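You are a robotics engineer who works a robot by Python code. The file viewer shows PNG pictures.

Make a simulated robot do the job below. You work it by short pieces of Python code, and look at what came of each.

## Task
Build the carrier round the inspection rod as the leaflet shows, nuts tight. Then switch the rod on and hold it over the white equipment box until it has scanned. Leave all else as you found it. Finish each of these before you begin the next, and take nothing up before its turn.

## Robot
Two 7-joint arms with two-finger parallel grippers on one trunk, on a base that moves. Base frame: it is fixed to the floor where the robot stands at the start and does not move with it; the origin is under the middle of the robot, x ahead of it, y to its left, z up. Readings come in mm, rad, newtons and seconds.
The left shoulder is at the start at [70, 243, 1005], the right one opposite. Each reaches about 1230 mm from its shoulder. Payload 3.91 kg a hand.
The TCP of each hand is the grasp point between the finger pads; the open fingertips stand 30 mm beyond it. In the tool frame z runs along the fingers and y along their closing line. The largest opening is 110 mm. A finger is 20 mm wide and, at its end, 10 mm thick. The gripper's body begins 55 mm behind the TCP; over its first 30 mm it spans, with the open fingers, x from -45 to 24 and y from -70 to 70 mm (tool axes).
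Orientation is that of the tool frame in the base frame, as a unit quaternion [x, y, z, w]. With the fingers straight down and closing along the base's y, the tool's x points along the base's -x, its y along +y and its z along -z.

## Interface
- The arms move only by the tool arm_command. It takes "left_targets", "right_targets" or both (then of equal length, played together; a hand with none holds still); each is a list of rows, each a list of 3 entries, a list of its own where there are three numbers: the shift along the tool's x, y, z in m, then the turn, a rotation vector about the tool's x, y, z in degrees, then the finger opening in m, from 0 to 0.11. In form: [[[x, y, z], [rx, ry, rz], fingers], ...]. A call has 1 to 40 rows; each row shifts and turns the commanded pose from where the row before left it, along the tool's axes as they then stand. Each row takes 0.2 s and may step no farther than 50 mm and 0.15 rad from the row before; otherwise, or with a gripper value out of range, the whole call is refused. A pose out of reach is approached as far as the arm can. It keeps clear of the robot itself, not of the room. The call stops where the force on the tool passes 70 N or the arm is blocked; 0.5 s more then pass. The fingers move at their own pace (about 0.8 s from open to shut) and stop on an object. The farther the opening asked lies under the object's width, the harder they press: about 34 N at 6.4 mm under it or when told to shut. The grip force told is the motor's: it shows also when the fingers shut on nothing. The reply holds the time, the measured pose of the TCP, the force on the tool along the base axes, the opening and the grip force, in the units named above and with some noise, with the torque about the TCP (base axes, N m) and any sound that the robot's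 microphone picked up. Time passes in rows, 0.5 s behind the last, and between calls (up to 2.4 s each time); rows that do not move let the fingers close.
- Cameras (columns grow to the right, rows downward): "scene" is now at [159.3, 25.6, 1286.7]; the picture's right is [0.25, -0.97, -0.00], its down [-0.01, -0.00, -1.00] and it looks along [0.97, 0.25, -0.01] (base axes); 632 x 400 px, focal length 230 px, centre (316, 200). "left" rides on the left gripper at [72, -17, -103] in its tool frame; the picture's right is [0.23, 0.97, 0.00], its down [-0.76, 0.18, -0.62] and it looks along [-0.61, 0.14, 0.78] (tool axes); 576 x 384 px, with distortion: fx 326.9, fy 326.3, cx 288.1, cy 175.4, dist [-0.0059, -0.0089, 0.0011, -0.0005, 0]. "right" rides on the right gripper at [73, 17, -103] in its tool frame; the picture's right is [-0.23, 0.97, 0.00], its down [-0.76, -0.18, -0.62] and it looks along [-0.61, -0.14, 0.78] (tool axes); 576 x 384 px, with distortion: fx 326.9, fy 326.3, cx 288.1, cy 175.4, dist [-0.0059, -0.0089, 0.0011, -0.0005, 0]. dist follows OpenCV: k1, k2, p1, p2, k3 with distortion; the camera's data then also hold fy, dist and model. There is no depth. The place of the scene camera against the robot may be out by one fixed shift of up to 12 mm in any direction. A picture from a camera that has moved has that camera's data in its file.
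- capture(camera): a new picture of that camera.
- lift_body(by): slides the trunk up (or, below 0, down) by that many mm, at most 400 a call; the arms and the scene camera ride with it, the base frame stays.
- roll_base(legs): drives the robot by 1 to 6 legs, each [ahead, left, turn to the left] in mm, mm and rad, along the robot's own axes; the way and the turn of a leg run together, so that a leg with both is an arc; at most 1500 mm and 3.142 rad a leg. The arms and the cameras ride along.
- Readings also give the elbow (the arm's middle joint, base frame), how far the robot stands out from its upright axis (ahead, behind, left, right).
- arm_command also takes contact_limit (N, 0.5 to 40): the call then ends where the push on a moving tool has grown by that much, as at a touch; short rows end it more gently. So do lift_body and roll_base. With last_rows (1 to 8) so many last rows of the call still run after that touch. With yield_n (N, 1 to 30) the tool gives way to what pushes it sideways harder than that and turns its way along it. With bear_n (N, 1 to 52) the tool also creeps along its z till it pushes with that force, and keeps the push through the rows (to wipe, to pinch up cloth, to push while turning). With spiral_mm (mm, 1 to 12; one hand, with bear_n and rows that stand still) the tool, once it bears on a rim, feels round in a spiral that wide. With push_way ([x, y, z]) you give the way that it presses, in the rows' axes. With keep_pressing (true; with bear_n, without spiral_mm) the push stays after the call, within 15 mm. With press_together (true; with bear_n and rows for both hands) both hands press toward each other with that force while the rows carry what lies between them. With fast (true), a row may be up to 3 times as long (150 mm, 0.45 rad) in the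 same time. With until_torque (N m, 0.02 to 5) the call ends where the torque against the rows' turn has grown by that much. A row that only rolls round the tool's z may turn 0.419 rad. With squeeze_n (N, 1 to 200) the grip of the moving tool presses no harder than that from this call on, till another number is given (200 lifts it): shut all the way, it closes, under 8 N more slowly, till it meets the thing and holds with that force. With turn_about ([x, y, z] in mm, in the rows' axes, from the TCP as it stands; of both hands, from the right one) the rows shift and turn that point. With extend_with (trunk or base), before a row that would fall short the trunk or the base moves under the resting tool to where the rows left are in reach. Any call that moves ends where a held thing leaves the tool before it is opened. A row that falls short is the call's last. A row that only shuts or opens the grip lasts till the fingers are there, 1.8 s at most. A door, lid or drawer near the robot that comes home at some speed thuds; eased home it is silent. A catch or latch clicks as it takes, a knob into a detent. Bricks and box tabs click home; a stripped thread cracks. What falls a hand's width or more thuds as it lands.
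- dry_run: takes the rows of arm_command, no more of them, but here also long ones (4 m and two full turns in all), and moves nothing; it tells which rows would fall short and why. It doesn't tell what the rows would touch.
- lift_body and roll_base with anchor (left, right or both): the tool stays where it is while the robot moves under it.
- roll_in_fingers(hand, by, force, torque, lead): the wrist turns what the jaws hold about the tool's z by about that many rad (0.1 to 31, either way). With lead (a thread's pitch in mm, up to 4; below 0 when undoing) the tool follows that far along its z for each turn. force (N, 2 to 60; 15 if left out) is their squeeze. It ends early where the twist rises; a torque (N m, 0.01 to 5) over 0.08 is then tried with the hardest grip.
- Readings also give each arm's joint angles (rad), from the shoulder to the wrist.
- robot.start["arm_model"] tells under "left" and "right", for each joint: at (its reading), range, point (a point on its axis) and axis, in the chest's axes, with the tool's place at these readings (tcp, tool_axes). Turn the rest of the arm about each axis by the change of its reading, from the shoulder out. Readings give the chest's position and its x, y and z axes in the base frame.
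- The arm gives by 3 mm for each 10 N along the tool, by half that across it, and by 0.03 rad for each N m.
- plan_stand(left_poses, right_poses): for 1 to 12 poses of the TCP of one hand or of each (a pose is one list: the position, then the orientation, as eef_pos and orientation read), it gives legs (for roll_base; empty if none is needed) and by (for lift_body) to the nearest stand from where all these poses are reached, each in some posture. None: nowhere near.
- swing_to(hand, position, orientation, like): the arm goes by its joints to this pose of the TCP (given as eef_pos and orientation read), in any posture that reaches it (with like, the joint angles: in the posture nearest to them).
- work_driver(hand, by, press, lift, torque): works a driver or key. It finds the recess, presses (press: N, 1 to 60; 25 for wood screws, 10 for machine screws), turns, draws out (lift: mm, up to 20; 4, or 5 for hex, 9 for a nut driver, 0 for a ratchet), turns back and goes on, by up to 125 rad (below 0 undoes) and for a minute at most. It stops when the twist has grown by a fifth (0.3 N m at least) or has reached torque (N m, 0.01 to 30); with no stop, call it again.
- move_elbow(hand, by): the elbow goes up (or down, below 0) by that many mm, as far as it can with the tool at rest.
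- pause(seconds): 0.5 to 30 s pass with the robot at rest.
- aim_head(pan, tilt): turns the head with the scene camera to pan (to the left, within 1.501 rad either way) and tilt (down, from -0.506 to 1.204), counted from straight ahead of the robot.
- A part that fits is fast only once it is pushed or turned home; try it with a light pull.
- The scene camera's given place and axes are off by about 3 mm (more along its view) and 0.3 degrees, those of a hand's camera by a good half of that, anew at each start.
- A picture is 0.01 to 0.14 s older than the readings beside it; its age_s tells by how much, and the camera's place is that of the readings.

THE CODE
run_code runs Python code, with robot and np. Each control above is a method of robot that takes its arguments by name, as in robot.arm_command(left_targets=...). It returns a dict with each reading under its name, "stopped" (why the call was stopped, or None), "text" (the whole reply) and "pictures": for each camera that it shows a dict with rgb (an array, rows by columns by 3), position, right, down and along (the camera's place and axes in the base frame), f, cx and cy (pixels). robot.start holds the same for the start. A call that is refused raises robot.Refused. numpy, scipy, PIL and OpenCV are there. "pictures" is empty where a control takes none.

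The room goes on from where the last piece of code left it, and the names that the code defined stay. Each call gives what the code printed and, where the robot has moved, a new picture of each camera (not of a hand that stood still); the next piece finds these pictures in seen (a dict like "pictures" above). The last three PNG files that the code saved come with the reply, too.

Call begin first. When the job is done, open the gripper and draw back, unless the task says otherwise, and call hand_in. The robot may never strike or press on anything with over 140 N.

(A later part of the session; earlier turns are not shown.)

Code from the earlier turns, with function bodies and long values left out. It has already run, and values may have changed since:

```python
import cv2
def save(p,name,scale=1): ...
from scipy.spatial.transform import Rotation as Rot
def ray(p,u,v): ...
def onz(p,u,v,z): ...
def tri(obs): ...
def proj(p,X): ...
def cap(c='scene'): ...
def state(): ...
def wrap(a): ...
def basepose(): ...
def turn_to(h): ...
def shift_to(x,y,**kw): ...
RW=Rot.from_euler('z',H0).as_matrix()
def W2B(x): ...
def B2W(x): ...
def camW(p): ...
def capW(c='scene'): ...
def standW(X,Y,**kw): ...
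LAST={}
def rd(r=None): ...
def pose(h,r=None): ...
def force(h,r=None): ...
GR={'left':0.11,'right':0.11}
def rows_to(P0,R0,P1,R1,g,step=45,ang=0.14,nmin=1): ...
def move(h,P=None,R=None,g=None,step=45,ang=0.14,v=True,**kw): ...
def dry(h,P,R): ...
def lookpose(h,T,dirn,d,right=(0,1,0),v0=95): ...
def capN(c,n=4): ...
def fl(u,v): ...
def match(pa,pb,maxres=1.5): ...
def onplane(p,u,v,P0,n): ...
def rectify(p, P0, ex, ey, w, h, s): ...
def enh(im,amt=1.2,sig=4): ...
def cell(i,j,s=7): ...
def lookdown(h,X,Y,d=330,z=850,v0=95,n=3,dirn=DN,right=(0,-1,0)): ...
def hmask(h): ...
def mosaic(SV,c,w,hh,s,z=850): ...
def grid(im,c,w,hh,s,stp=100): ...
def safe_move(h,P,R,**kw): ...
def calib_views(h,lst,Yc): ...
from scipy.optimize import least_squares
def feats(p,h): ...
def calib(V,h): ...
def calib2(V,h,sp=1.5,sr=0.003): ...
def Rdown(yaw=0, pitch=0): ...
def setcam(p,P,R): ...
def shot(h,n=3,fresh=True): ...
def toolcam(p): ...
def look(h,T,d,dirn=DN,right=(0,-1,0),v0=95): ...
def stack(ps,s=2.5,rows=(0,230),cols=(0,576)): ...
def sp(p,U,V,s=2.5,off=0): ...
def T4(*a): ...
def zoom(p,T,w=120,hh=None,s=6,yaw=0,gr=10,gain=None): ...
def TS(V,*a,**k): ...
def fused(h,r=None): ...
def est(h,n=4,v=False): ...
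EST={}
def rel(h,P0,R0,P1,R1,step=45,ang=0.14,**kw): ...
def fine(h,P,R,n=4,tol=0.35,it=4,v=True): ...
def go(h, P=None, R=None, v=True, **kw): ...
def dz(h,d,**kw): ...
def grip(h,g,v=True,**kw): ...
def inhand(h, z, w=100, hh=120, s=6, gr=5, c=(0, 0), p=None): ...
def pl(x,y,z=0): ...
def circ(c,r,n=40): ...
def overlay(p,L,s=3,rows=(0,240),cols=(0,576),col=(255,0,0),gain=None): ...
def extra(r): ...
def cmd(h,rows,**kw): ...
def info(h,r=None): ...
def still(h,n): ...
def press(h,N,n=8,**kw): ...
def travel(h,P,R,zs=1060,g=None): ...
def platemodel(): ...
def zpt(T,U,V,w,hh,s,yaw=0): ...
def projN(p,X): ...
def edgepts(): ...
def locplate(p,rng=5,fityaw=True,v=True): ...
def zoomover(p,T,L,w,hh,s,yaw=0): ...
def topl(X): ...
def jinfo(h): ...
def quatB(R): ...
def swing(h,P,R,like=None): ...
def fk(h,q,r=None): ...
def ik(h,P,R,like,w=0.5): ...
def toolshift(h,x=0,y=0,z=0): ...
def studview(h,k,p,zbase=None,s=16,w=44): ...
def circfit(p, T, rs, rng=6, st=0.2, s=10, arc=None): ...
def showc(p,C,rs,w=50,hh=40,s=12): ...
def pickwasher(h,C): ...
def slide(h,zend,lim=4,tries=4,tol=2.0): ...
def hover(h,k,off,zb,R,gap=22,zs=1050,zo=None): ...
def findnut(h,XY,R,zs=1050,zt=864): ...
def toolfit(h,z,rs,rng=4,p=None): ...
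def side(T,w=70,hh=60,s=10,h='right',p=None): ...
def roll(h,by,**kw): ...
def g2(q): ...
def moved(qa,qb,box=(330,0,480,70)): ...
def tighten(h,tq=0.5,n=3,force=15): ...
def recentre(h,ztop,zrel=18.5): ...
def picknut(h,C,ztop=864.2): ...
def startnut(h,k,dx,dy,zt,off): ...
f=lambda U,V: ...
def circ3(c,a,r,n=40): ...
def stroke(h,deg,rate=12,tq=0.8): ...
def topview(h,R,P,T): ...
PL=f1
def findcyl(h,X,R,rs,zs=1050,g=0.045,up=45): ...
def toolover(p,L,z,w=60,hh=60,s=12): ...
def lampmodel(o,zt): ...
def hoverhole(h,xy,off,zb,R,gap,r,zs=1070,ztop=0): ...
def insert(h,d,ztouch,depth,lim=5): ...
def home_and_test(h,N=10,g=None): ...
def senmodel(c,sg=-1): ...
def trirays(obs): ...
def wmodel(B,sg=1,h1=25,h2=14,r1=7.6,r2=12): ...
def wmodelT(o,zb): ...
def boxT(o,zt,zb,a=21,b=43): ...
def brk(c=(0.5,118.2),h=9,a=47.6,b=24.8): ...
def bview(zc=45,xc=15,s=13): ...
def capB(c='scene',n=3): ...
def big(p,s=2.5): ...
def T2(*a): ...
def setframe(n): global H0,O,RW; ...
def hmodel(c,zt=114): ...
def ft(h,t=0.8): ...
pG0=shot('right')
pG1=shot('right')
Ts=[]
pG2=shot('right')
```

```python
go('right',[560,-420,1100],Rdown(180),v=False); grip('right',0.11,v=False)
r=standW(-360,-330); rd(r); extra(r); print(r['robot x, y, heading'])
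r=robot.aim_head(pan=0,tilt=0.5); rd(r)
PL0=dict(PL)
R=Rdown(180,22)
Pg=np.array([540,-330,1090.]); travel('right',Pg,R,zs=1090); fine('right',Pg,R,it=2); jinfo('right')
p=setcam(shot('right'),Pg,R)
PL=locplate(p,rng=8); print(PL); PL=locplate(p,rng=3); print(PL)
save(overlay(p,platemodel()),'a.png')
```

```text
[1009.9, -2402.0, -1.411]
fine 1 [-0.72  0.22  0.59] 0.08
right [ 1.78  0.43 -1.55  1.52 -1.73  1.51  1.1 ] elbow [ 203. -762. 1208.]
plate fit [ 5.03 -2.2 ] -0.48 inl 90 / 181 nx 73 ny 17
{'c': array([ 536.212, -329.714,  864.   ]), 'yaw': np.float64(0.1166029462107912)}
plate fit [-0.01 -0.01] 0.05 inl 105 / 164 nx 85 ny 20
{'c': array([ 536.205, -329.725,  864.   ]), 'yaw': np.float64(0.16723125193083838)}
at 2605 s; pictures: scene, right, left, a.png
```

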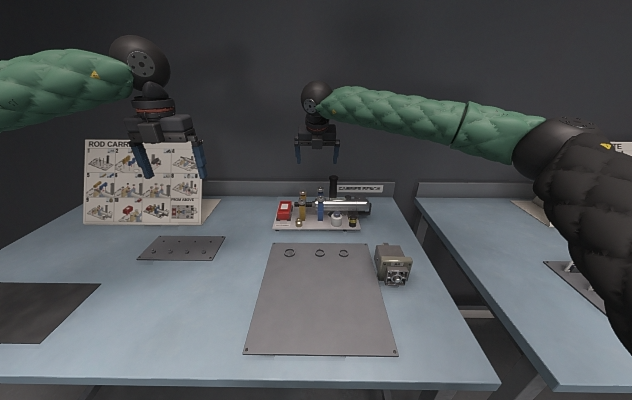

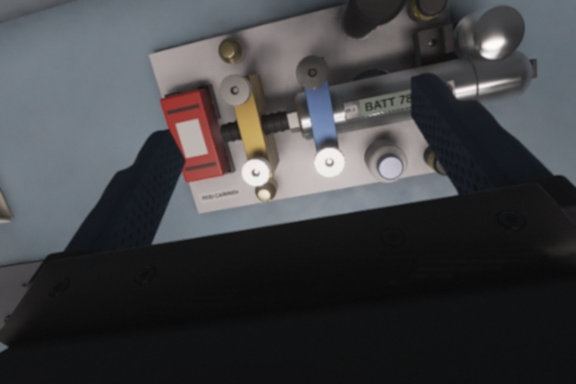

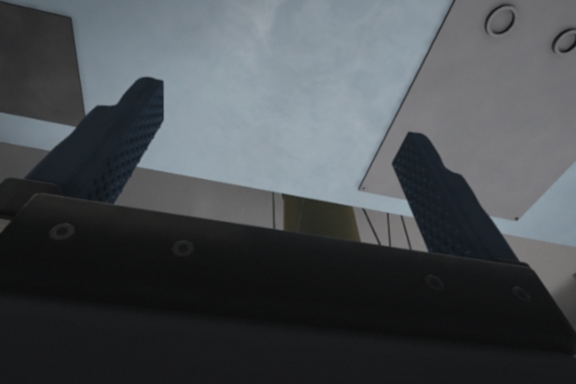

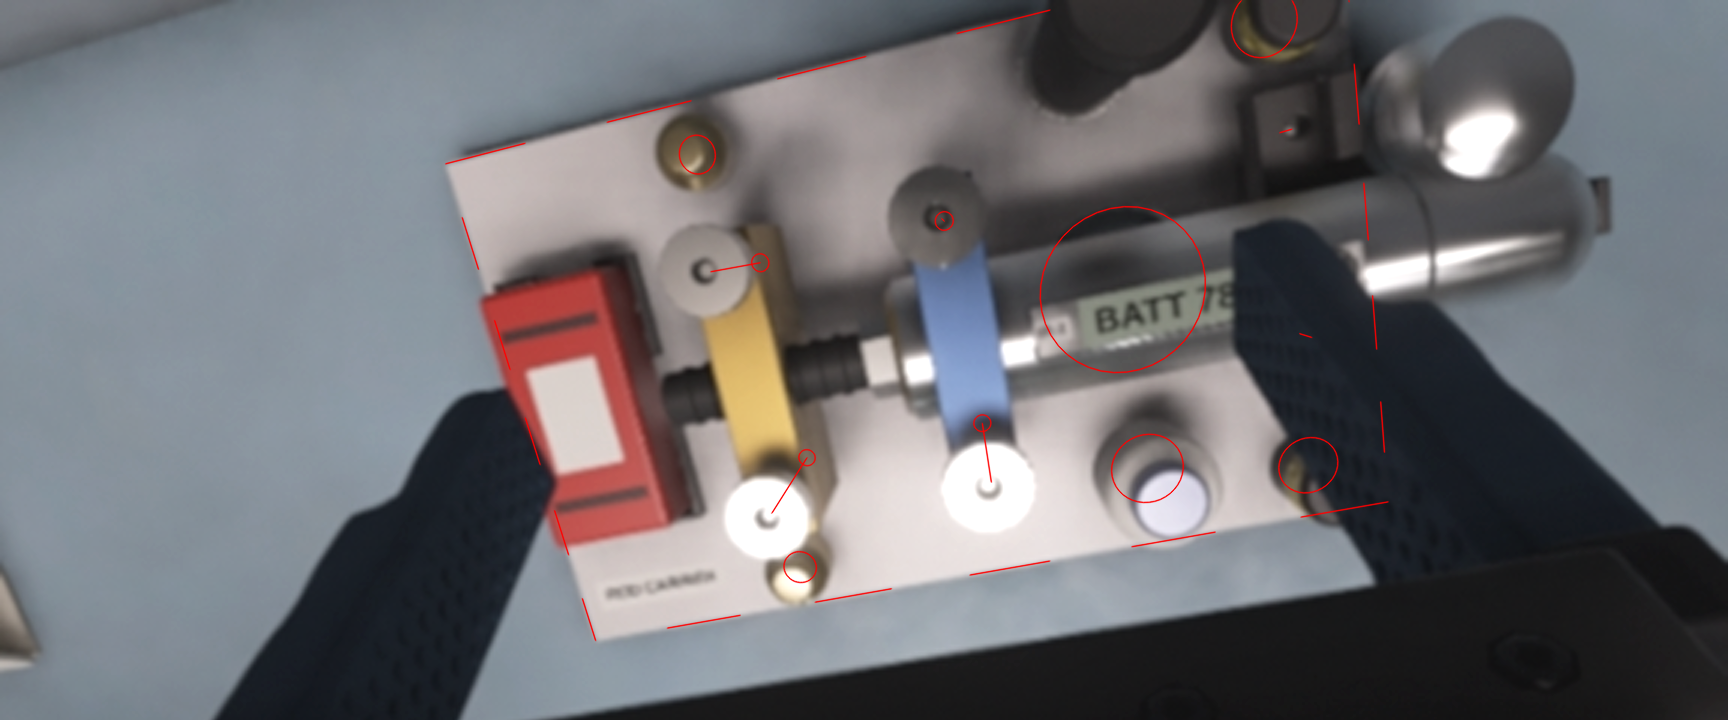

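```python
Hc=pl(72.8,-63,114)
Rh=Rdown(105+PL['yaw'])
GR['right']=0.046
travel('right',Hc+[0,0,55],Rh,zs=1090); fine('right',Hc+[0,0,55],Rh,it=2); jinfo('right')
p=setcam(shot('right'),Hc+[0,0,55],Rh)
C,sc=circfit(p,Hc,[(14.7,-1)],rng=4,st=0.1);print(C-Hc,sc); HC=C.copy()
save(zoomover(p,Hc,[circ(C,14.7),circ(C-[0,0,4],18)],70,70,10,-75),'a.png')
RL=Rot.from_euler('z',PL['yaw'],degrees=True).as_matrix()@Rdown(180,45)
PLg=pl(-41,49.8,41)
pre=PLg-RL[:,2]*90
GR['left']=0.036
print(dry('left',pre+[-40,0,60],RL))
r=safe_move('left',pre+[-40,0,60],RL); jinfo('left'); EST['left']=fused('left')
r=go('left',pre,RL,step=20); fine('left',pre,RL,it=2); jinfo('left')
pl_=setcam(shot('left'),pre,RL)
def ybox():
    L=[]
    for y in (39.8,59.8): L.append([pl(x,y,z) for x,z in [(-46,0),(-46,59),(46,59)]])
    for z in (0,42,59): L.append([pl(-46,39.8,z),pl(-46,59.8,z)])
    L.append(circ(pl(-35.4,49.8,77.6),15)); L.append(circ(pl(-35.4,-14.9,89.6),15))
    return L
save(overlay(pl_,ybox()),'b.png')
```

```text
fine 1 [ 0.59  0.64 -0.54] 0.34
right [ 1.69  0.36 -1.51  1.15 -1.52  1.7   2.11] elbow [ 225. -723. 1164.]
[0.5 1.2 0. ] 0.448041604019092
every row is in reach
left [ 1.81  0.63 -1.68  2.1  -2.18  1.44  1.53] elbow [ 150.  207. 1199.]
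left P [ 430.8 -278.9  968.4] z [ 0.709  0.005 -0.705] yaw -179.7 F [ 0.2 -0.1  0.6] T [0.01 0.01 0.  ] gap 35.8 gf 0.0 
fine 1 [0.07 0.01 0.18] 0.39
left [ 1.73  0.62 -1.72  2.03 -2.28  1.36  1.52] elbow [ 158.  204. 1161.]
at 2628 s; pictures: scene, right, left, a.png, b.png
```

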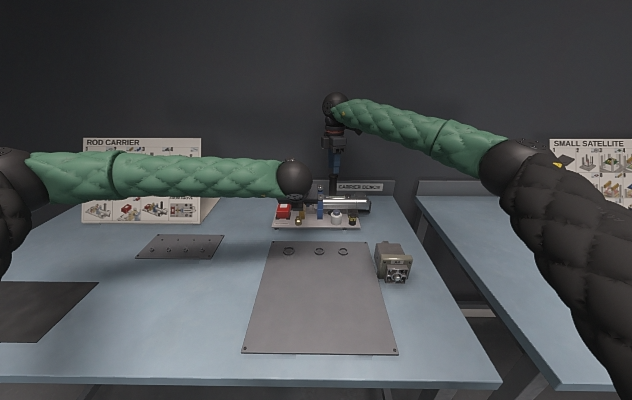

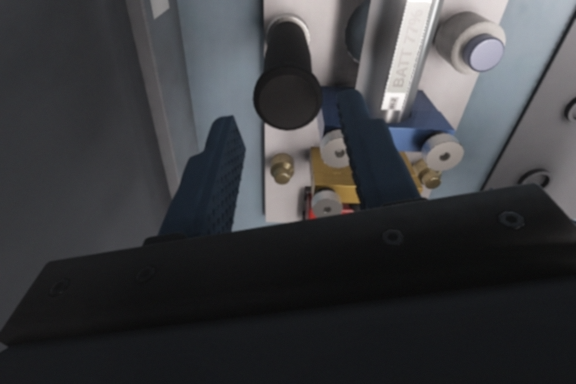

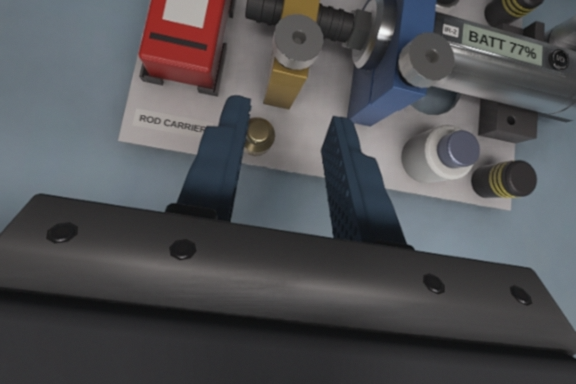

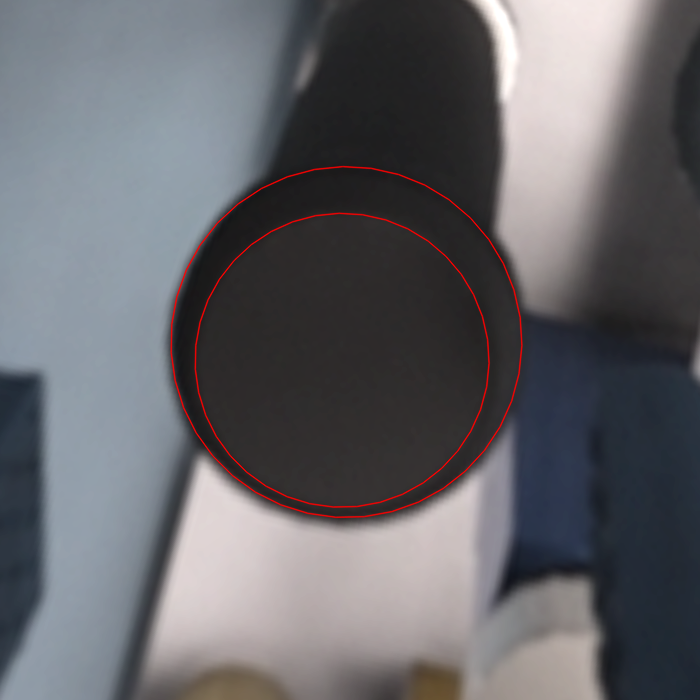

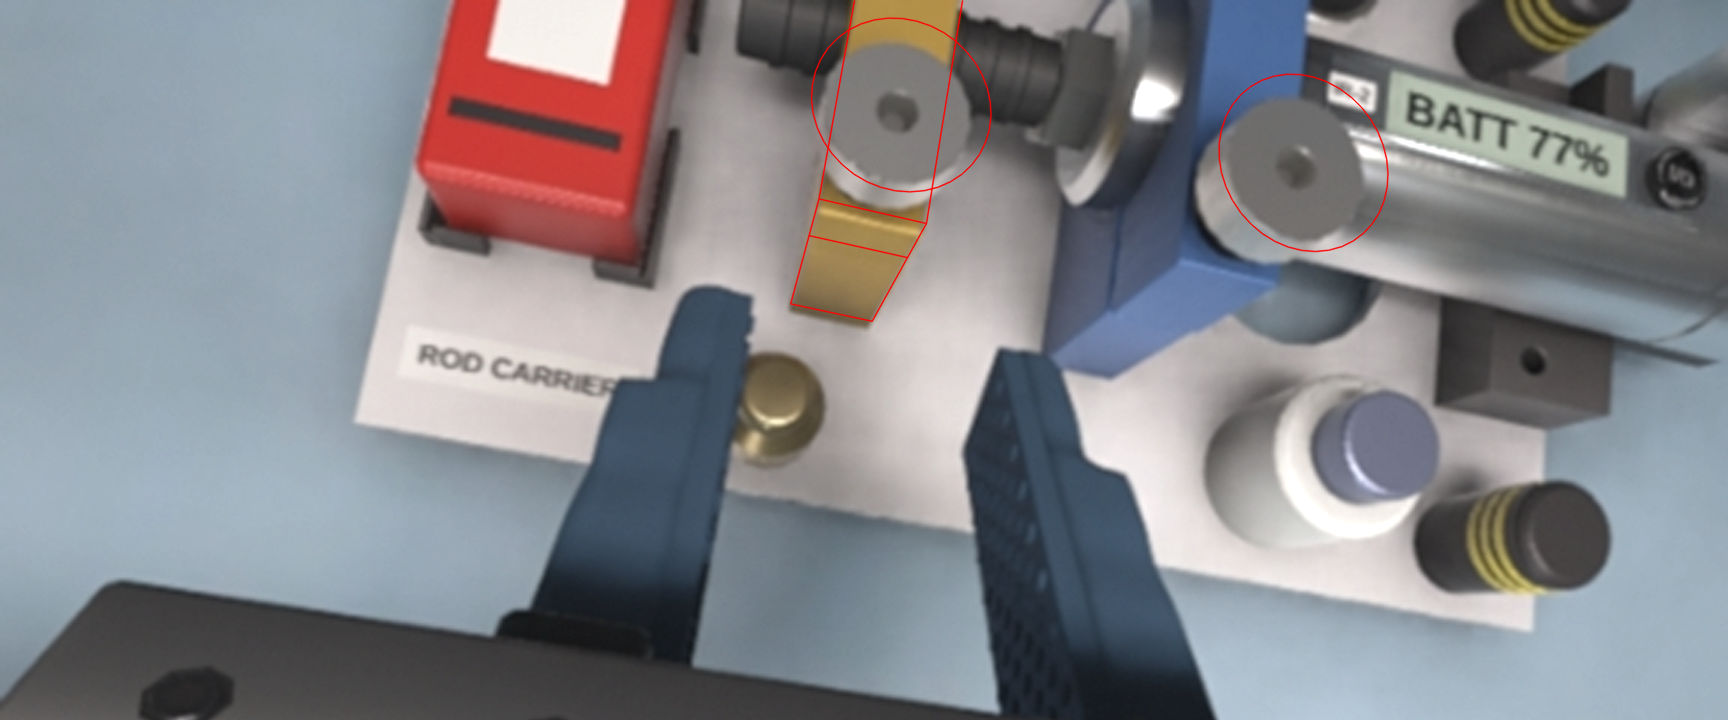

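```python
Pg=np.array([HC[0],HC[1],1010]); go('right',Pg,Rh,v=False)
Pg[2]=936
r=go('right',Pg,Rh,step=8,contact_limit=4)
assert not r['stopped']
fine('right',Pg,Rh,it=2); PRg=Pg.copy()
r=go('left',PLg+[-0.4,0,0],RL,step=8,contact_limit=4)
if not r['stopped']: fine('left',PLg+[-0.4,0,0],RL,it=2)
jinfo('left');jinfo('right')
save(stack([shot('left'),shot('right')],s=2.5,rows=(0,250)),'a.png')
```

```text
right P [ 608.5 -390.6  934.3] z [-0.     0.002 -1.   ] yaw 105.3 F [-0.4 -0.1  1.1] T [ 0.03 -0.02 -0.01] gap 45.7 gf 0.1 
fine 0 [-0.12 -0.1   0.33] 0.19
left P [ 495.2 -279.5  905. ] z [ 0.708 -0.007 -0.706] yaw 179.9 F [ 0.2 -0.1 -0.3] T [ 0.02 -0.    0.04] gap 35.8 gf 0.0 
fine 1 [ 0.1  -0.45  0.08] 0.27
left [ 1.65  0.58 -1.75  1.87 -2.35  1.26  1.48] elbow [ 175.  184. 1127.]
right [ 1.6   0.37 -1.54  1.18 -1.57  1.61  2.12] elbow [ 226. -730. 1113.]
at 2648 s; pictures: scene, right, left, a.png
```

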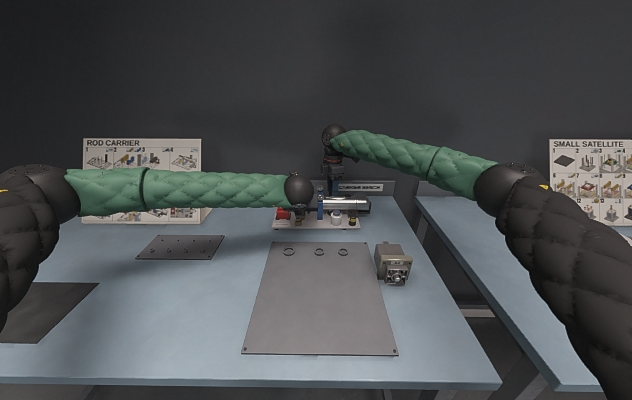

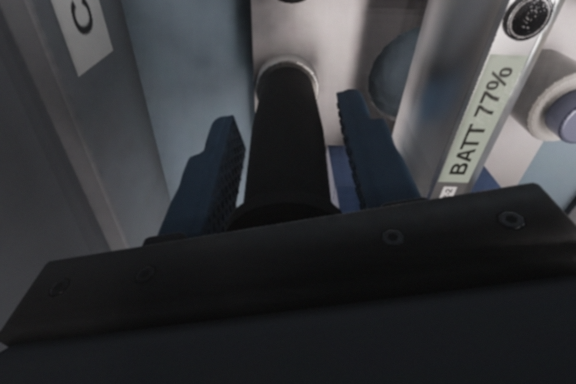

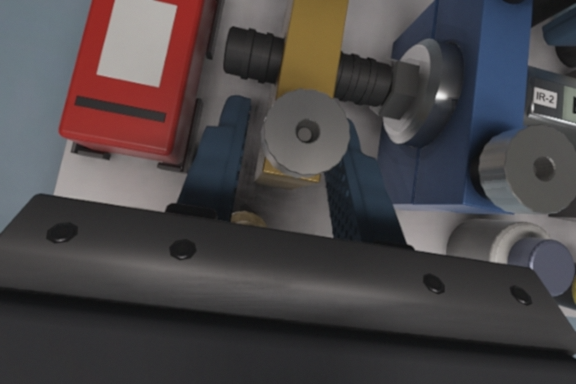

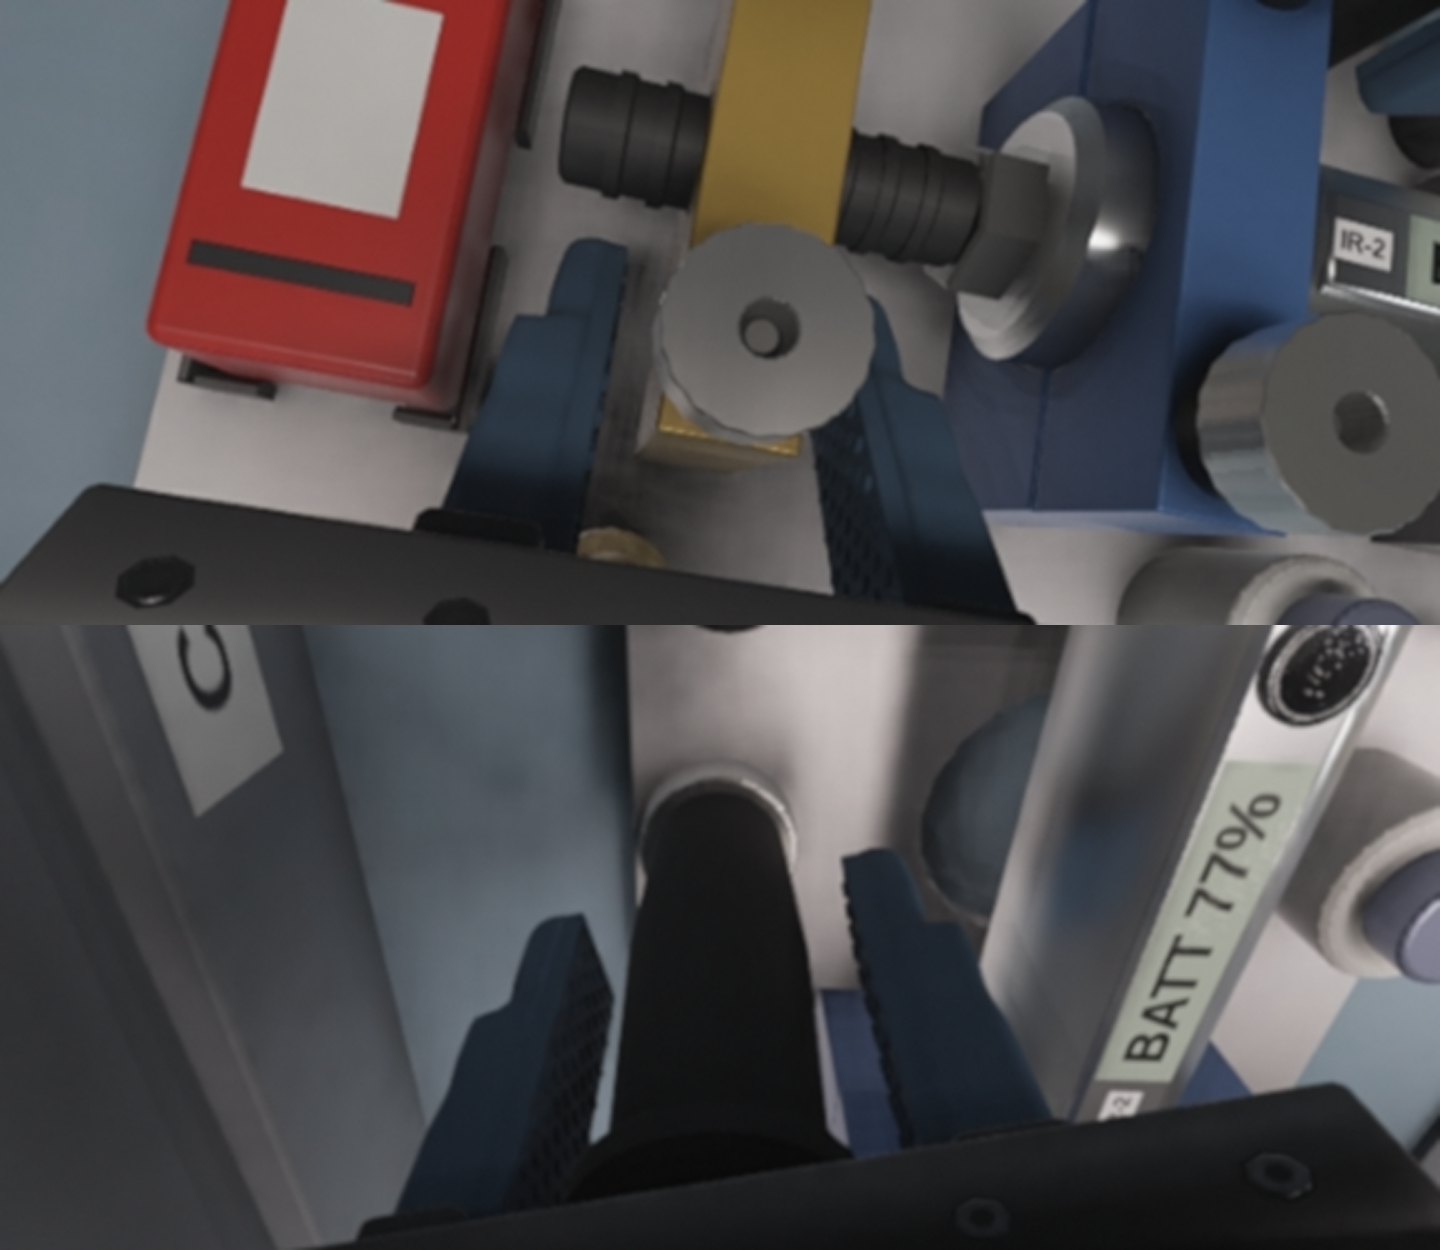

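```python
def rows2(RLs,d,gl,gr,step=20,dl=None):
    d=np.array(d,float);n=max(1,int(np.ceil(np.linalg.norm(d)/step)));dl=np.zeros(3) if dl is None else np.array(dl,float)
    a=[[[float(x) for x in RLs['left'].T@(d+dl)/n/1000],[0,0,0],gl]]*n
    b=[[[float(x) for x in RLs['right'].T@(d-dl)/n/1000],[0,0,0],gr]]*n
    return a,b
RR={'left':RL.copy(),'right':Rh.copy()}
A=[];Bq=[]
for d in [(0,0,100),(-200,0,100),(0,0,350)]:
    a,b=rows2(RR,d,0.036,0.046,step=45);A+=a;Bq+=b
print(len(A)); print(robot.dry_run(left_targets=A,right_targets=Bq)['text'])
ql=np.array(LAST['r']['left_joint angles']);qr=np.array(LAST['r']['right_joint angles'])
for d in [(0,0,100),(-100,0,150),(-200,0,200),(-200,0,350),(-200,0,550),(-100,0,550)]:
    ql,e1=ik('left',PLg+d,RL,ql);qr,e2=ik('right',PRg+d,Rh,qr)
    print(d,ql.round(2),round(e1,1),fk('left',ql)[2][3].round(),qr.round(2),round(e2,1),fk('right',qr)[2][3].round())
```

```text
16
every row is in reach
(0, 0, 100) [ 1.74  0.58 -1.69  1.86 -2.22  1.3   1.4 ] 0.0 [ 173.  183. 1170.] [ 1.69  0.34 -1.51  1.11 -1.52  1.71  2.09] 0.0 [ 232. -713. 1156.]
(-100, 0, 150) [ 1.82  0.64 -1.65  2.08 -2.16  1.44  1.5 ] 0.0 [ 151.  208. 1202.] [ 1.73  0.47 -1.47  1.42 -1.45  1.76  2.29] 0.0 [ 207. -778. 1178.]
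(-200, 0, 200) [ 1.9   0.66 -1.59  2.26 -2.04  1.56  1.6 ] 0.0 [ 132.  219. 1240.] [ 1.79  0.55 -1.43  1.66 -1.36  1.8   2.46] 0.0 [ 182. -820. 1203.]
(-200, 0, 350) [ 2.05  0.64 -1.46  2.12 -1.82  1.63  1.46] 0.0 [ 109.  211. 1308.] [ 1.94  0.48 -1.36  1.49 -1.26  1.96  2.42] 0.0 [ 175. -787. 1278.]
(-200, 0, 550) [ 2.22  0.56 -1.34  1.82 -1.64  1.75  1.24] 0.0 [  82.  172. 1391.] [ 2.32  0.34 -1.66  1.1  -0.99  2.01  2.18] 0.0 [ 101. -712. 1446.]
(-100, 0, 550) [ 2.17  0.51 -1.39  1.64 -1.73  1.67  1.1 ] 0.0 [ 108.  147. 1378.] [ 2.3   0.15 -1.86  0.7  -0.97  2.01  1.9 ] 0.0 [ 124. -613. 1446.]
at 2648 s; pictures: scene
```

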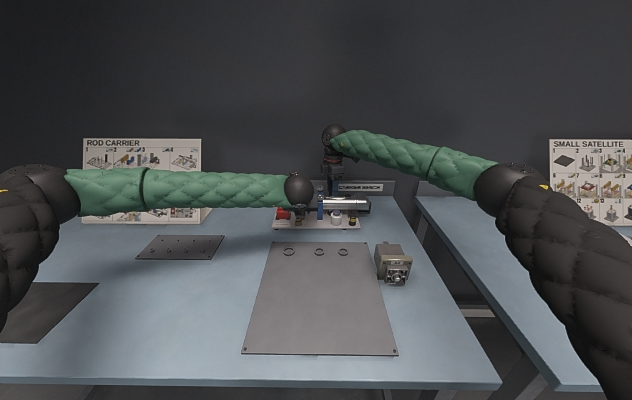

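```python
def both(d,dl=None,step=20,**kw):
    a,b=rows2(RR,d,0.0,0.0,step,dl)
    for i in range(0,len(a),40):
        r=robot.arm_command(left_targets=a[i:i+40],right_targets=b[i:i+40],**kw); rd(r); extra(r)
        if r['stopped']: break
    return r
def ft2(t=0.6,v=True):
    r=robot.pause(seconds=t); rd(r); extra(r); out={}
    Rb=Rot.from_euler('z',r['robot x, y, heading'][2]).as_matrix(); b=np.r_[r['robot x, y, heading'][:2],0]
    for h in('left','right'):
        P=Rb.T@(np.array(r[h+'_eef_pos'])-b);R=Rb.T@Rot.from_quat(r[h+'_orientation']).as_matrix()
        F=Rb.T@np.array(r[h+'_mean force']);T=Rb.T@np.array(r[h+'_wrist_torque'])
        dev=np.degrees(Rot.from_matrix(R@RR[h].T).as_rotvec())
        out[h]=(P,F,T)
        if v: print(h[0],'P',P.round(1),'dev',dev.round(1),'F',F.round(1),'T',T.round(2),'gap',r[h+'_finger_gap'],end=' | ' if h=='left' else '\n')
    return out
grip('left',0.0,squeeze_n=200); grip('right',0.0,squeeze_n=200)
o=ft2()
GL0=shot('left');GR0=shot('right')
```

```text
left P [ 496.3 -279.2  905.9] z [ 0.702  0.004 -0.712] yaw -179.7 F [ 0.6  3.6 -0.5] T [-0.08  0.01 -0.09] gap 20.0 gf 33.9 
right P [ 609.3 -392.   934.1] z [ 0.  0. -1.] yaw 104.8 F [-3.3 -1.4  0.4] T [ 0.24 -0.4  -0.02] gap 35.3 gf 33.6 
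l P [861.6  45.7 905.9] dev [-0.1  0.5 -0.3] F [ 0.2  3.6 -0.1] T [-0.07 -0.18 -0.14] gap 19.9 | r P [973.8 -67.6 934.1] dev [ 0.1  0.  -0.8] F [-1.7 -1.8 -0.1] T [ 0.24 -0.42 -0.34] gap 35.3
at 2651 s; pictures: scene, right, left
```

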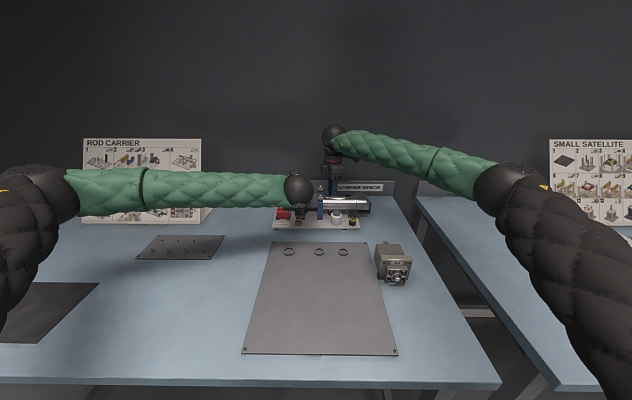

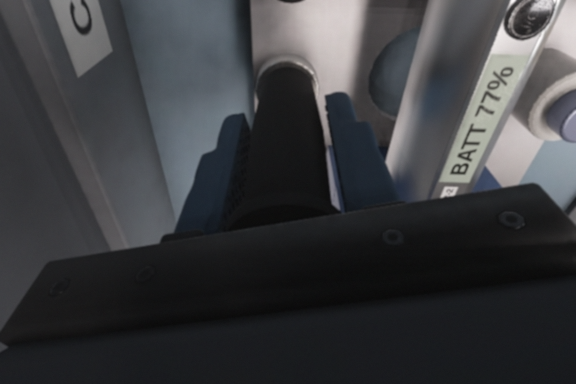

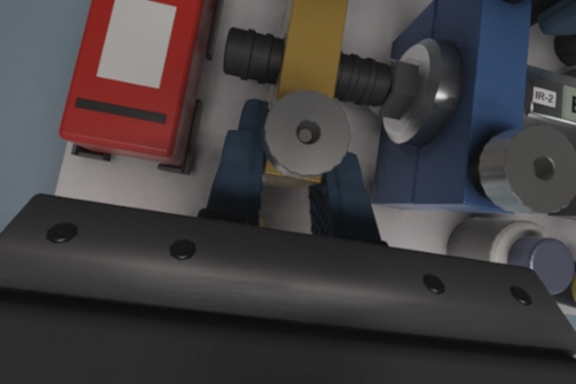

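```python
for i in range(6):
    r=both([0,0,4],step=2); o=ft2()
    if r['stopped'] or min(o['left'][1][2],o['right'][1][2])<-24: break
```

```text
l P [861.5  45.4 905.9] dev [ 0.   0.5 -0.1] F [ -0.1   2.2 -10. ] T [ 0.01  0.18 -0.15] gap 19.9 | r P [974.2 -67.3 934.3] dev [ 0.1  0.2 -0.5] F [-2.3 -2.1 -8.5] T [-0.05  0.15 -0.15] gap 35.3
l P [860.9  44.1 909.2] dev [0.4 0.4 0. ] F [ -2.2   1.4 -15. ] T [ 0.23 -0.07 -0.09] gap 19.9 | r P [974.8 -68.3 938.3] dev [ 0.2 -0.1 -0.5] F [  2.   -1.5 -12.3] T [ 0.17 -0.11 -0.01] gap 35.3
l P [863.   44.6 913.6] dev [ 0.3  0.4 -0. ] F [ -0.1   1.4 -14.2] T [ 0.19 -0.12  0.08] gap 19.9 | r P [974.3 -66.8 942.8] dev [ 0.2 -0.1 -0.3] F [  0.4  -0.9 -13.4] T [ 0.12 -0.14 -0.05] gap 35.3
l P [861.7  44.1 918. ] dev [0.5 0.5 0.1] F [ -1.1   1.5 -14.8] T [ 0.21 -0.16  0.07] gap 19.9 | r P [975.2 -67.1 945.2] dev [ 0.2  0.  -0.3] F [  1.1  -1.4 -12.4] T [ 0.17  0.   -0.03] gap 35.3
l P [861.1  43.4 921.3] dev [0.2 0.4 0.1] F [ -0.6   0.6 -13.6] T [ 0.15 -0.2   0.05] gap 19.9 | r P [973.9 -67.1 950.7] dev [ 0.  -0.1 -0.3] F [  0.5  -0.7 -13.2] T [ 0.15 -0.12 -0.06] gap 35.3
l P [862.   44.3 925.5] dev [ 0.4  0.3 -0.2] F [ -2.    0.2 -14.2] T [ 0.22  0.02 -0.01] gap 19.9 | r P [974.7 -67.1 954.2] dev [ 0.2 -0.1 -0.8] F [  1.7  -0.2 -12.9] T [ 0.14 -0.3  -0.17] gap 35.3
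at 2659 s; pictures: scene, right, left
```

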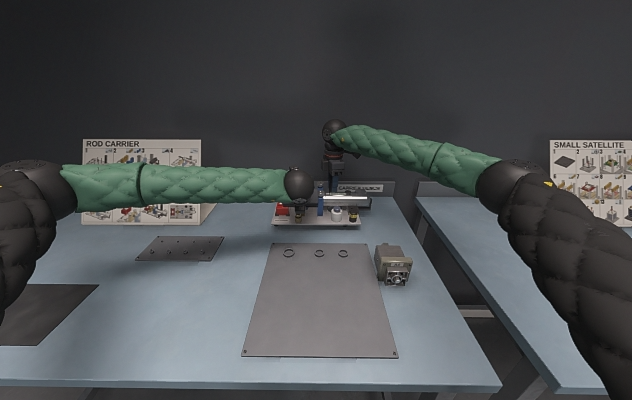

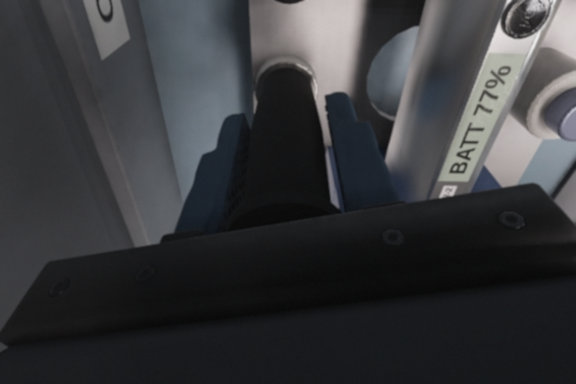

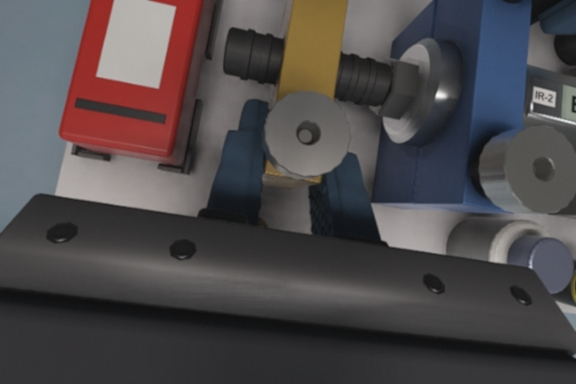

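```python
def shift_px(a,b,box):
    x0,y0,x1,y1=box
    g=lambda p:cv2.GaussianBlur(cv2.cvtColor(p['rgb'],cv2.COLOR_RGB2GRAY).astype(np.float32),(0,0),0.8)
    A_,B_=g(a),g(b);t=A_[y0:y1,x0:x1];m=25
    X0,Y0=max(x0-m,0),max(y0-m,0)
    res=cv2.matchTemplate(B_[Y0:y1+m,X0:x1+m],t,cv2.TM_CCOEFF_NORMED);_,mx,_,(u,v)=cv2.minMaxLoc(res)
    def sub(c,l,r_): return 0.5*(l-r_)/(l-2*c+r_)
    du=sub(res[v,u],res[v,u-1],res[v,u+1]) if 0<u<res.shape[1]-1 else 0
    dv=sub(res[v,u],res[v-1,u],res[v+1,u]) if 0<v<res.shape[0]-1 else 0
    return round(float(u+du+X0-x0),2),round(float(v+dv+Y0-y0),2),round(mx,2)
def slip():
    a=capN('left',2);b=capN('right',2)
    print('slip L batt',shift_px(GL0,a,(70,60,190,160)),'L nut',shift_px(GL0,a,(275,100,345,165)),'R btn',shift_px(GR0,b,(500,8,552,50)),'R foot',shift_px(GR0,b,(255,52,320,90)))
    return a,b
slip(); robot.pause(seconds=20); o=ft2(); a,b=slip()
```

```text
slip L batt (-0.33, 0.2, 0.99) L nut (-0.1, 0.73, 1.0) R btn (-3.13, -1.04, 0.99) R foot (-1.18, 0.92, 1.0)
l P [861.9  46.5 926.2] dev [0.7 0.8 0.1] F [ -0.5   0.5 -15.9] T [ 0.45 -0.25  0.13] gap 19.9 | r P [974.5 -67.3 954.6] dev [ 0.1  0.1 -0.5] F [  0.3  -0.3 -11.3] T [ 0.08  0.25 -0.14] gap 35.2
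slip L batt (0.12, -0.06, 0.99) L nut (-0.71, 4.9, 0.98) R btn (-13.79, -4.15, 0.96) R foot (-6.43, 2.95, 0.98)
at 2680 s; pictures: scene
```

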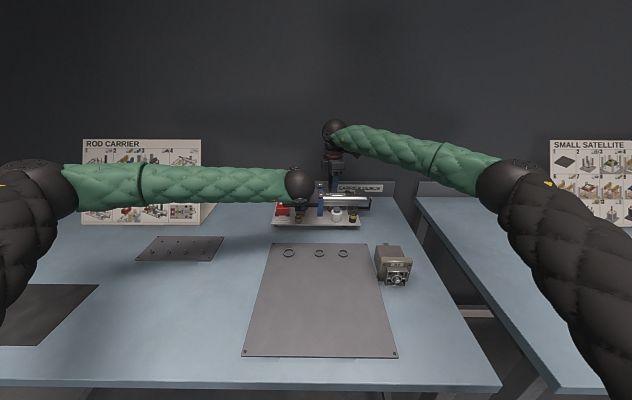

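```python
FEAT={'left':[((-35.4,49.8,77.6),22),((-35.4,-14.9,89.6),22),((0,-35,64),16),((-29,118,30),30),((-47,141,8),14),((-47,95,8),14),((0,87,50),18),((0,12,55),20)],
      'right':[((0,-115,65),20),((72.8,-63,8),24),((0,-55,64),16),((0,-92,64),16),((28,-72,0),22),((-63,-69,44),18)]}
REF={'left':GL0,'right':GR0}
F3={h:[(np.array(REF[h]['position']),pl(*x),w) for x,w in FEAT[h]] for h in REF}
def carpose(h,p=None,v=True):
    p=p or capN(h,2);ref=REF[h];obs=[]
    for _,X,w in F3[h]:
        u,v_=proj(ref,X)[:2];u=int(round(u));v_=int(round(v_))
        box=(max(u-w,0),max(v_-w,0),min(u+w,575),v_+w)
        if box[2]-box[0]<14 or box[3]-box[1]<14: continue
        du,dv,mx=shift_px(ref,p,box)
        if mx>0.8: obs.append((X,du,dv))
    G=GRIPPT[h]
    def f(x):
        R_=Rot.from_rotvec(x[3:]/100).as_matrix();e=[]
        for X,du,dv in obs:
            a=np.array(proj(ref,X)[:2]);b=np.array(proj(ref,G+R_@(X-G)+x[:3])[:2]);e+=list(b-a-[du,dv])
        return np.r_[e,0.05*x]
    s=least_squares(f,np.zeros(6),loss='soft_l1')
    if v: print(h,'n',len(obs),'shift at grip',s.x[:3].round(2),'rot',np.degrees(s.x[3:]/100).round(2),'rms',round(np.sqrt(np.mean(s.fun[:-6]**2)),2))
    return s.x
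GRIPPT={'left':pl(-33,49.8,33),'right':pl(72.8,-63,109)}
carpose('left',a);carpose('right',b)
for i in range(2):
    robot.pause(seconds=15); o=ft2(); carpose('left');carpose('right')
```

```text
left n 8 shift at grip [ 0.4   0.11 -0.89] rot [ 0.51 -1.95  0.35] rms 1.43
right n 3 shift at grip [23.24 15.65  4.17] rot [-7.85 13.12 22.3 ] rms 0.08
l P [861.4  46.4 926.3] dev [0.7 0.8 0.1] F [ -0.6   0.8 -16.2] T [ 0.45 -0.25  0.14] gap 19.9 | r P [974.2 -67.7 954.7] dev [ 0.1 -0.1 -0.8] F [  0.7  -0.6 -11.3] T [ 0.07  0.22 -0.21] gap 35.2
left n 8 shift at grip [ 0.45  0.03 -2.04] rot [ 0.53 -2.05  0.47] rms 1.68
right n 3 shift at grip [23.73 14.96  3.82] rot [-7.33 13.22 22.31] rms 0.08
l P [861.3  46.5 926.3] dev [0.6 0.7 0.2] F [ -1.1   1.3 -16.3] T [ 0.44 -0.23  0.19] gap 19.9 | r P [974.3 -67.7 954.7] dev [ 0.1 -0.1 -0.8] F [  0.8  -1.6 -11. ] T [ 0.06  0.24 -0.19] gap 35.2
left n 8 shift at grip [ 0.44 -0.01 -3.18] rot [ 0.54 -2.18  0.54] rms 1.96
right n 3 shift at grip [24.66 13.6   3.71] rot [-6.55 13.49 22.1 ] rms 0.08
at 2711 s; pictures: scene
```

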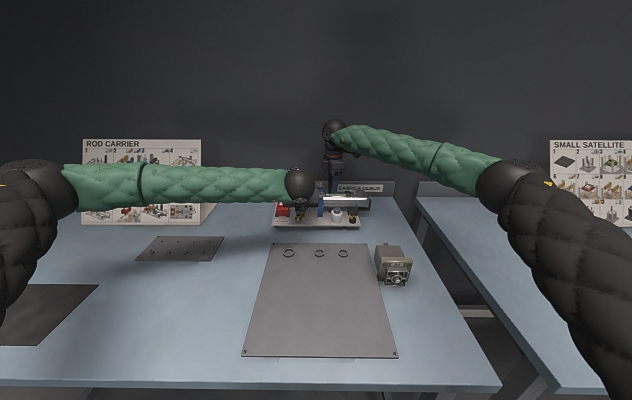

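```python
def each(dL,dR,step=2,**kw):
    dL=np.array(dL,float);dR=np.array(dR,float)
    n=max(1,int(np.ceil(max(np.linalg.norm(dL),np.linalg.norm(dR))/step)))
    a=[[[float(x) for x in RR['left'].T@dL/n/1000],[0,0,0],0.0]]*n;b=[[[float(x) for x in RR['right'].T@dR/n/1000],[0,0,0],0.0]]*n
    r=robot.arm_command(left_targets=a,right_targets=b,**kw);rd(r);extra(r);return r
def state(r=None,v=True):
    r=r or LAST['r'];out={}
    Rb=Rot.from_euler('z',r['robot x, y, heading'][2]).as_matrix(); b=np.r_[r['robot x, y, heading'][:2],0]
    for h in('left','right'):
        P=Rb.T@(np.array(r[h+'_eef_pos'])-b);R=Rb.T@Rot.from_quat(r[h+'_orientation']).as_matrix()
        F=Rb.T@np.array(r[h+'_ft_force']);T=Rb.T@np.array(r[h+'_wrist_torque']);E=Rb.T@(np.array(r[h+'_elbow'])-b)
        dev=np.degrees(Rot.from_matrix(R@RR[h].T).as_rotvec());out[h]=(P,F,T,E)
        if v: print(h[0],P.round(),'dev',dev.round(1),'F',F.round(1),'T',T.round(1),r[h+'_finger_gap'],end=' | ' if h=='left' else ' t%.0f\n'%r['time'])
    return out
def setdown(maxn=16):
    for i in range(maxn):
        o=state();FL,FR_=o['left'][1],o['right'][1]
        if FL[2]>-2.5 and FR_[2]>-2.5 and max(np.linalg.norm(FL[:2]),np.linalg.norm(FR_[:2]))<5: return True
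        dd=[]
        for F in (FL,FR_):
            dd.append(np.r_[F[:2]*0.2,np.clip(F[2]*0.28,-2.5,1.5)])
        each(dd[0],dd[1],step=1.5)
    return False
r=both([0,0,-8],step=3)
print(setdown())
```

```text
l [860.  46. 918.] dev [0.6 0.7 0.5] F [ -2.4   2.4 -16. ] T [ 0.3 -0.1  0.2] 19.9 | r [975. -68. 948.] dev [ 0.2  0.  -0.5] F [  3.1  -3.5 -11.2] T [ 0.2 -0.  -0.2] 35.2 t2712
l [861.  44. 915.] dev [0.7 0.6 0.4] F [  1.3  -0.2 -13.8] T [ 0.4 -0.   0.3] 19.9 | r [975. -69. 945.] dev [ 0.1 -0.1 -0.6] F [ -2.1   0.8 -12.1] T [ 0.  -0.1 -0.2] 35.2 t2713
l [862.  45. 913.] dev [0.1 0.8 0.2] F [ -1.   -2.1 -13.4] T [0.1 0.3 0.2] 19.9 | r [973. -67. 943.] dev [-0.2  0.2 -0.7] F [ 1.2  1.4 -9.8] T [-0.1 -0.1 -0.3] 35.2 t2714
l [861.  45. 911.] dev [-0.1  1.2  0.4] F [  1.4   1.6 -10.4] T [-0.   0.3  0.2] 19.9 | r [976. -66. 940.] dev [-0.4  0.8 -0.8] F [ 0.3  1.2 -6.7] T [-0.2  0.4 -0.2] 35.2 t2714
l [863.  45. 911.] dev [-0.1  0.8  0.4] F [ 4.3  1.2 -4.6] T [-0.   0.3  0.2] 19.9 | r [975. -67. 940.] dev [-0.4  1.2 -0.7] F [ 4.7  1.1 -4.1] T [-0.2  0.6 -0.2] 35.2 t2715
l [863.  45. 911.] dev [-0.1  0.8  0.4] F [ 5.4 -1.9 -2.1] T [-0.   0.4  0.2] 19.9 | r [976. -67. 939.] dev [-0.4  1.2 -0.6] F [ 5.   2.7 -5.2] T [-0.2  0.6 -0.2] 35.2 t2716
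l [863.  46. 911.] dev [-0.1  0.8  0.3] F [ 3.3 -1.4 -1.3] T [-0.   0.2  0.3] 19.9 | r [978. -66. 939.] dev [-0.3  0.7 -0.8] F [ 6.5  2.8 -3.1] T [-0.2  0.6 -0.3] 35.2 t2716
l [863.  46. 911.] dev [-0.1  0.5  0.4] F [1.  3.  2.7] T [-0.1  0.   0.2] 19.9 | r [978. -66. 939.] dev [-0.   0.2 -0.8] F [-3.5 -1.9 -2.3] T [ 0.1 -0.3 -0.4] 35.2 t2717
True
at 2717 s; pictures: scene, right, left
```

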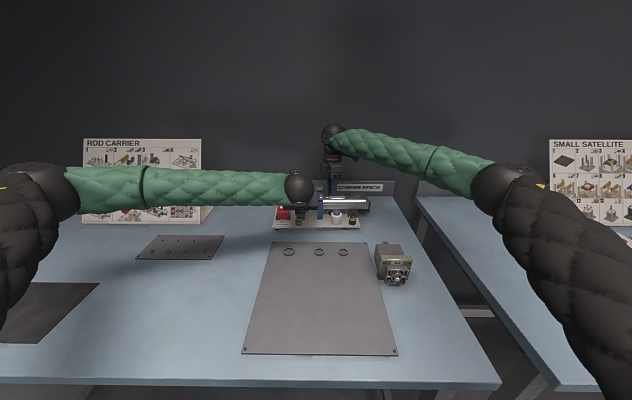

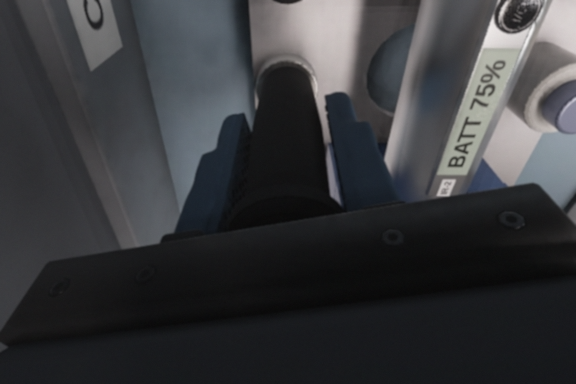

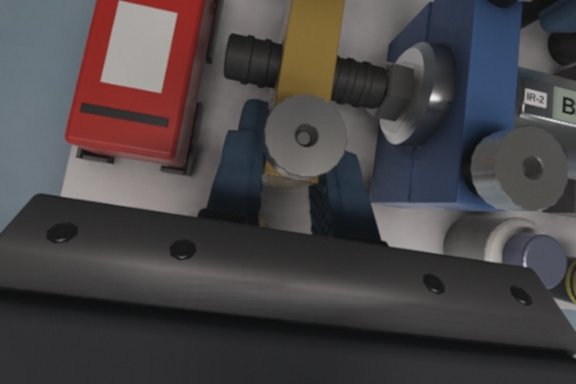

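```python
grip('left',0.028,v=False); grip('right',0.043,v=False)
EST['left']=fused('left');EST['right']=fused('right')
r=dz('left',899.5-EST['left'][0][2],step=3,contact_limit=4); assert not r['stopped']
r=dz('right',934-EST['right'][0][2],step=3,contact_limit=4); assert not r['stopped']
grip('left',0.0,v=False); grip('right',0.0,v=False)
o=ft2(); REF={'left':shot('left',2),'right':shot('right',2)}; GL0,GR0=REF['left'],REF['right']; t0=LAST['r']['time']
GRIP0={h:o[h][0].copy() for h in o}; BASE0=LAST['r']['robot x, y, heading']; TRUNK0=LAST['r']['trunk travel left (down, up)']; print(BASE0,TRUNK0)
DISP=np.zeros(3)
def carry(d,step=20):
    global DISP
    o=state(v=False); f=(o['left'][1]-o['right'][1])/2; dl=np.r_[np.clip(f[:2]*0.12,-1.2,1.2),0]
    if abs(o['left'][1][2]+o['right'][1][2])<22: dl*=0
    r=both(d,dl=dl,step=step); DISP=DISP+d; o=state()
    f=(o['left'][1]-o['right'][1])/2
    if r['stopped'] or np.linalg.norm(f[:2])>12 or r['left_finger_gap']>22 or r['right_finger_gap']>38: raise Exception('check')
    return o
carry([0,0,14],4); carry([0,0,60],12); carry([-50,0,70],16); carry([-80,0,50],18); carry([-70,0,60],18)
carpose('left')
```

```text
left P [ 497.  -279.5  900. ] z [ 0.705  0.003 -0.71 ] yaw -179.7 F [-0.7 -0.4  0.5] T [-0.01 -0.01 -0.03] gap 27.9 gf 0.1 
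right P [ 613.5 -392.1  933.4] z [-0.004 -0.    -1.   ] yaw 105.2 F [ 0.3 -0.7  0.7] T [-0.01 -0.04  0.03] gap 43.1 gf 0.0 
l P [862.   46.  900.4] dev [-0.   0.2  0.2] F [0.1 0.2 0.5] T [-0.11 -0.12  0.06] gap 20.0 | r P [978.6 -65.4 931.9] dev [-0.1  0.1 -0.5] F [-2.  -0.2 -0.2] T [0.01 0.09 0.01] gap 35.0
[1010.3, -2401.8, -1.409] [-541.0, 399.0]
l [864.  45. 912.] dev [0.2 0.1 0.2] F [ -0.7  -0.1 -14.2] T [ 0.3 -0.1  0.2] 20.0 | r [979. -67. 943.] dev [ 0.1  0.  -0.8] F [  0.6  -0.3 -12.9] T [ 0.2 -0.1 -0.2] 35.0 t2726
l [863.  45. 974.] dev [ 0.  -0.   0.9] F [  3.5   2.  -12.8] T [ 0.2 -0.2  0.5] 20.0 | r [ 979.  -65. 1006.] dev [-0.   0.1 -0.3] F [ -4.5   0.  -13.6] T [ 0.1 -0.1  0. ] 35.0 t2727
l [ 814.   44. 1044.] dev [0.3 0.2 0.6] F [  1.2   0.7 -13.1] T [0.2 0.  0.4] 20.0 | r [ 927.  -67. 1077.] dev [ 0.1  0.  -0.8] F [  0.6  -0.9 -13.7] T [ 0.2 -0.3 -0.2] 35.0 t2729
l [ 734.   46. 1094.] dev [0.4 0.3 0.5] F [ -0.1   1.  -14.5] T [ 0.2 -0.   0.4] 20.0 | r [ 847.  -66. 1128.] dev [ 0.1  0.1 -1. ] F [  1.   -1.8 -12.2] T [ 0.1 -0.2 -0.4] 35.0 t2730
l [ 662.   44. 1155.] dev [0.8 0.5 0.5] F [ -0.6   1.9 -16.9] T [0.4 0.1 0.3] 20.0 | r [ 778.  -67. 1187.] dev [ 0.5  0.1 -0.9] F [  1.3  -1.6 -11.2] T [ 0.2 -0.  -0.2] 35.0 t2732
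left n 8 shift at grip [0.34 0.04 0.11] rot [ 0.33 -1.36  0.05] rms 1.56
at 2732 s; pictures: scene, right, left
```

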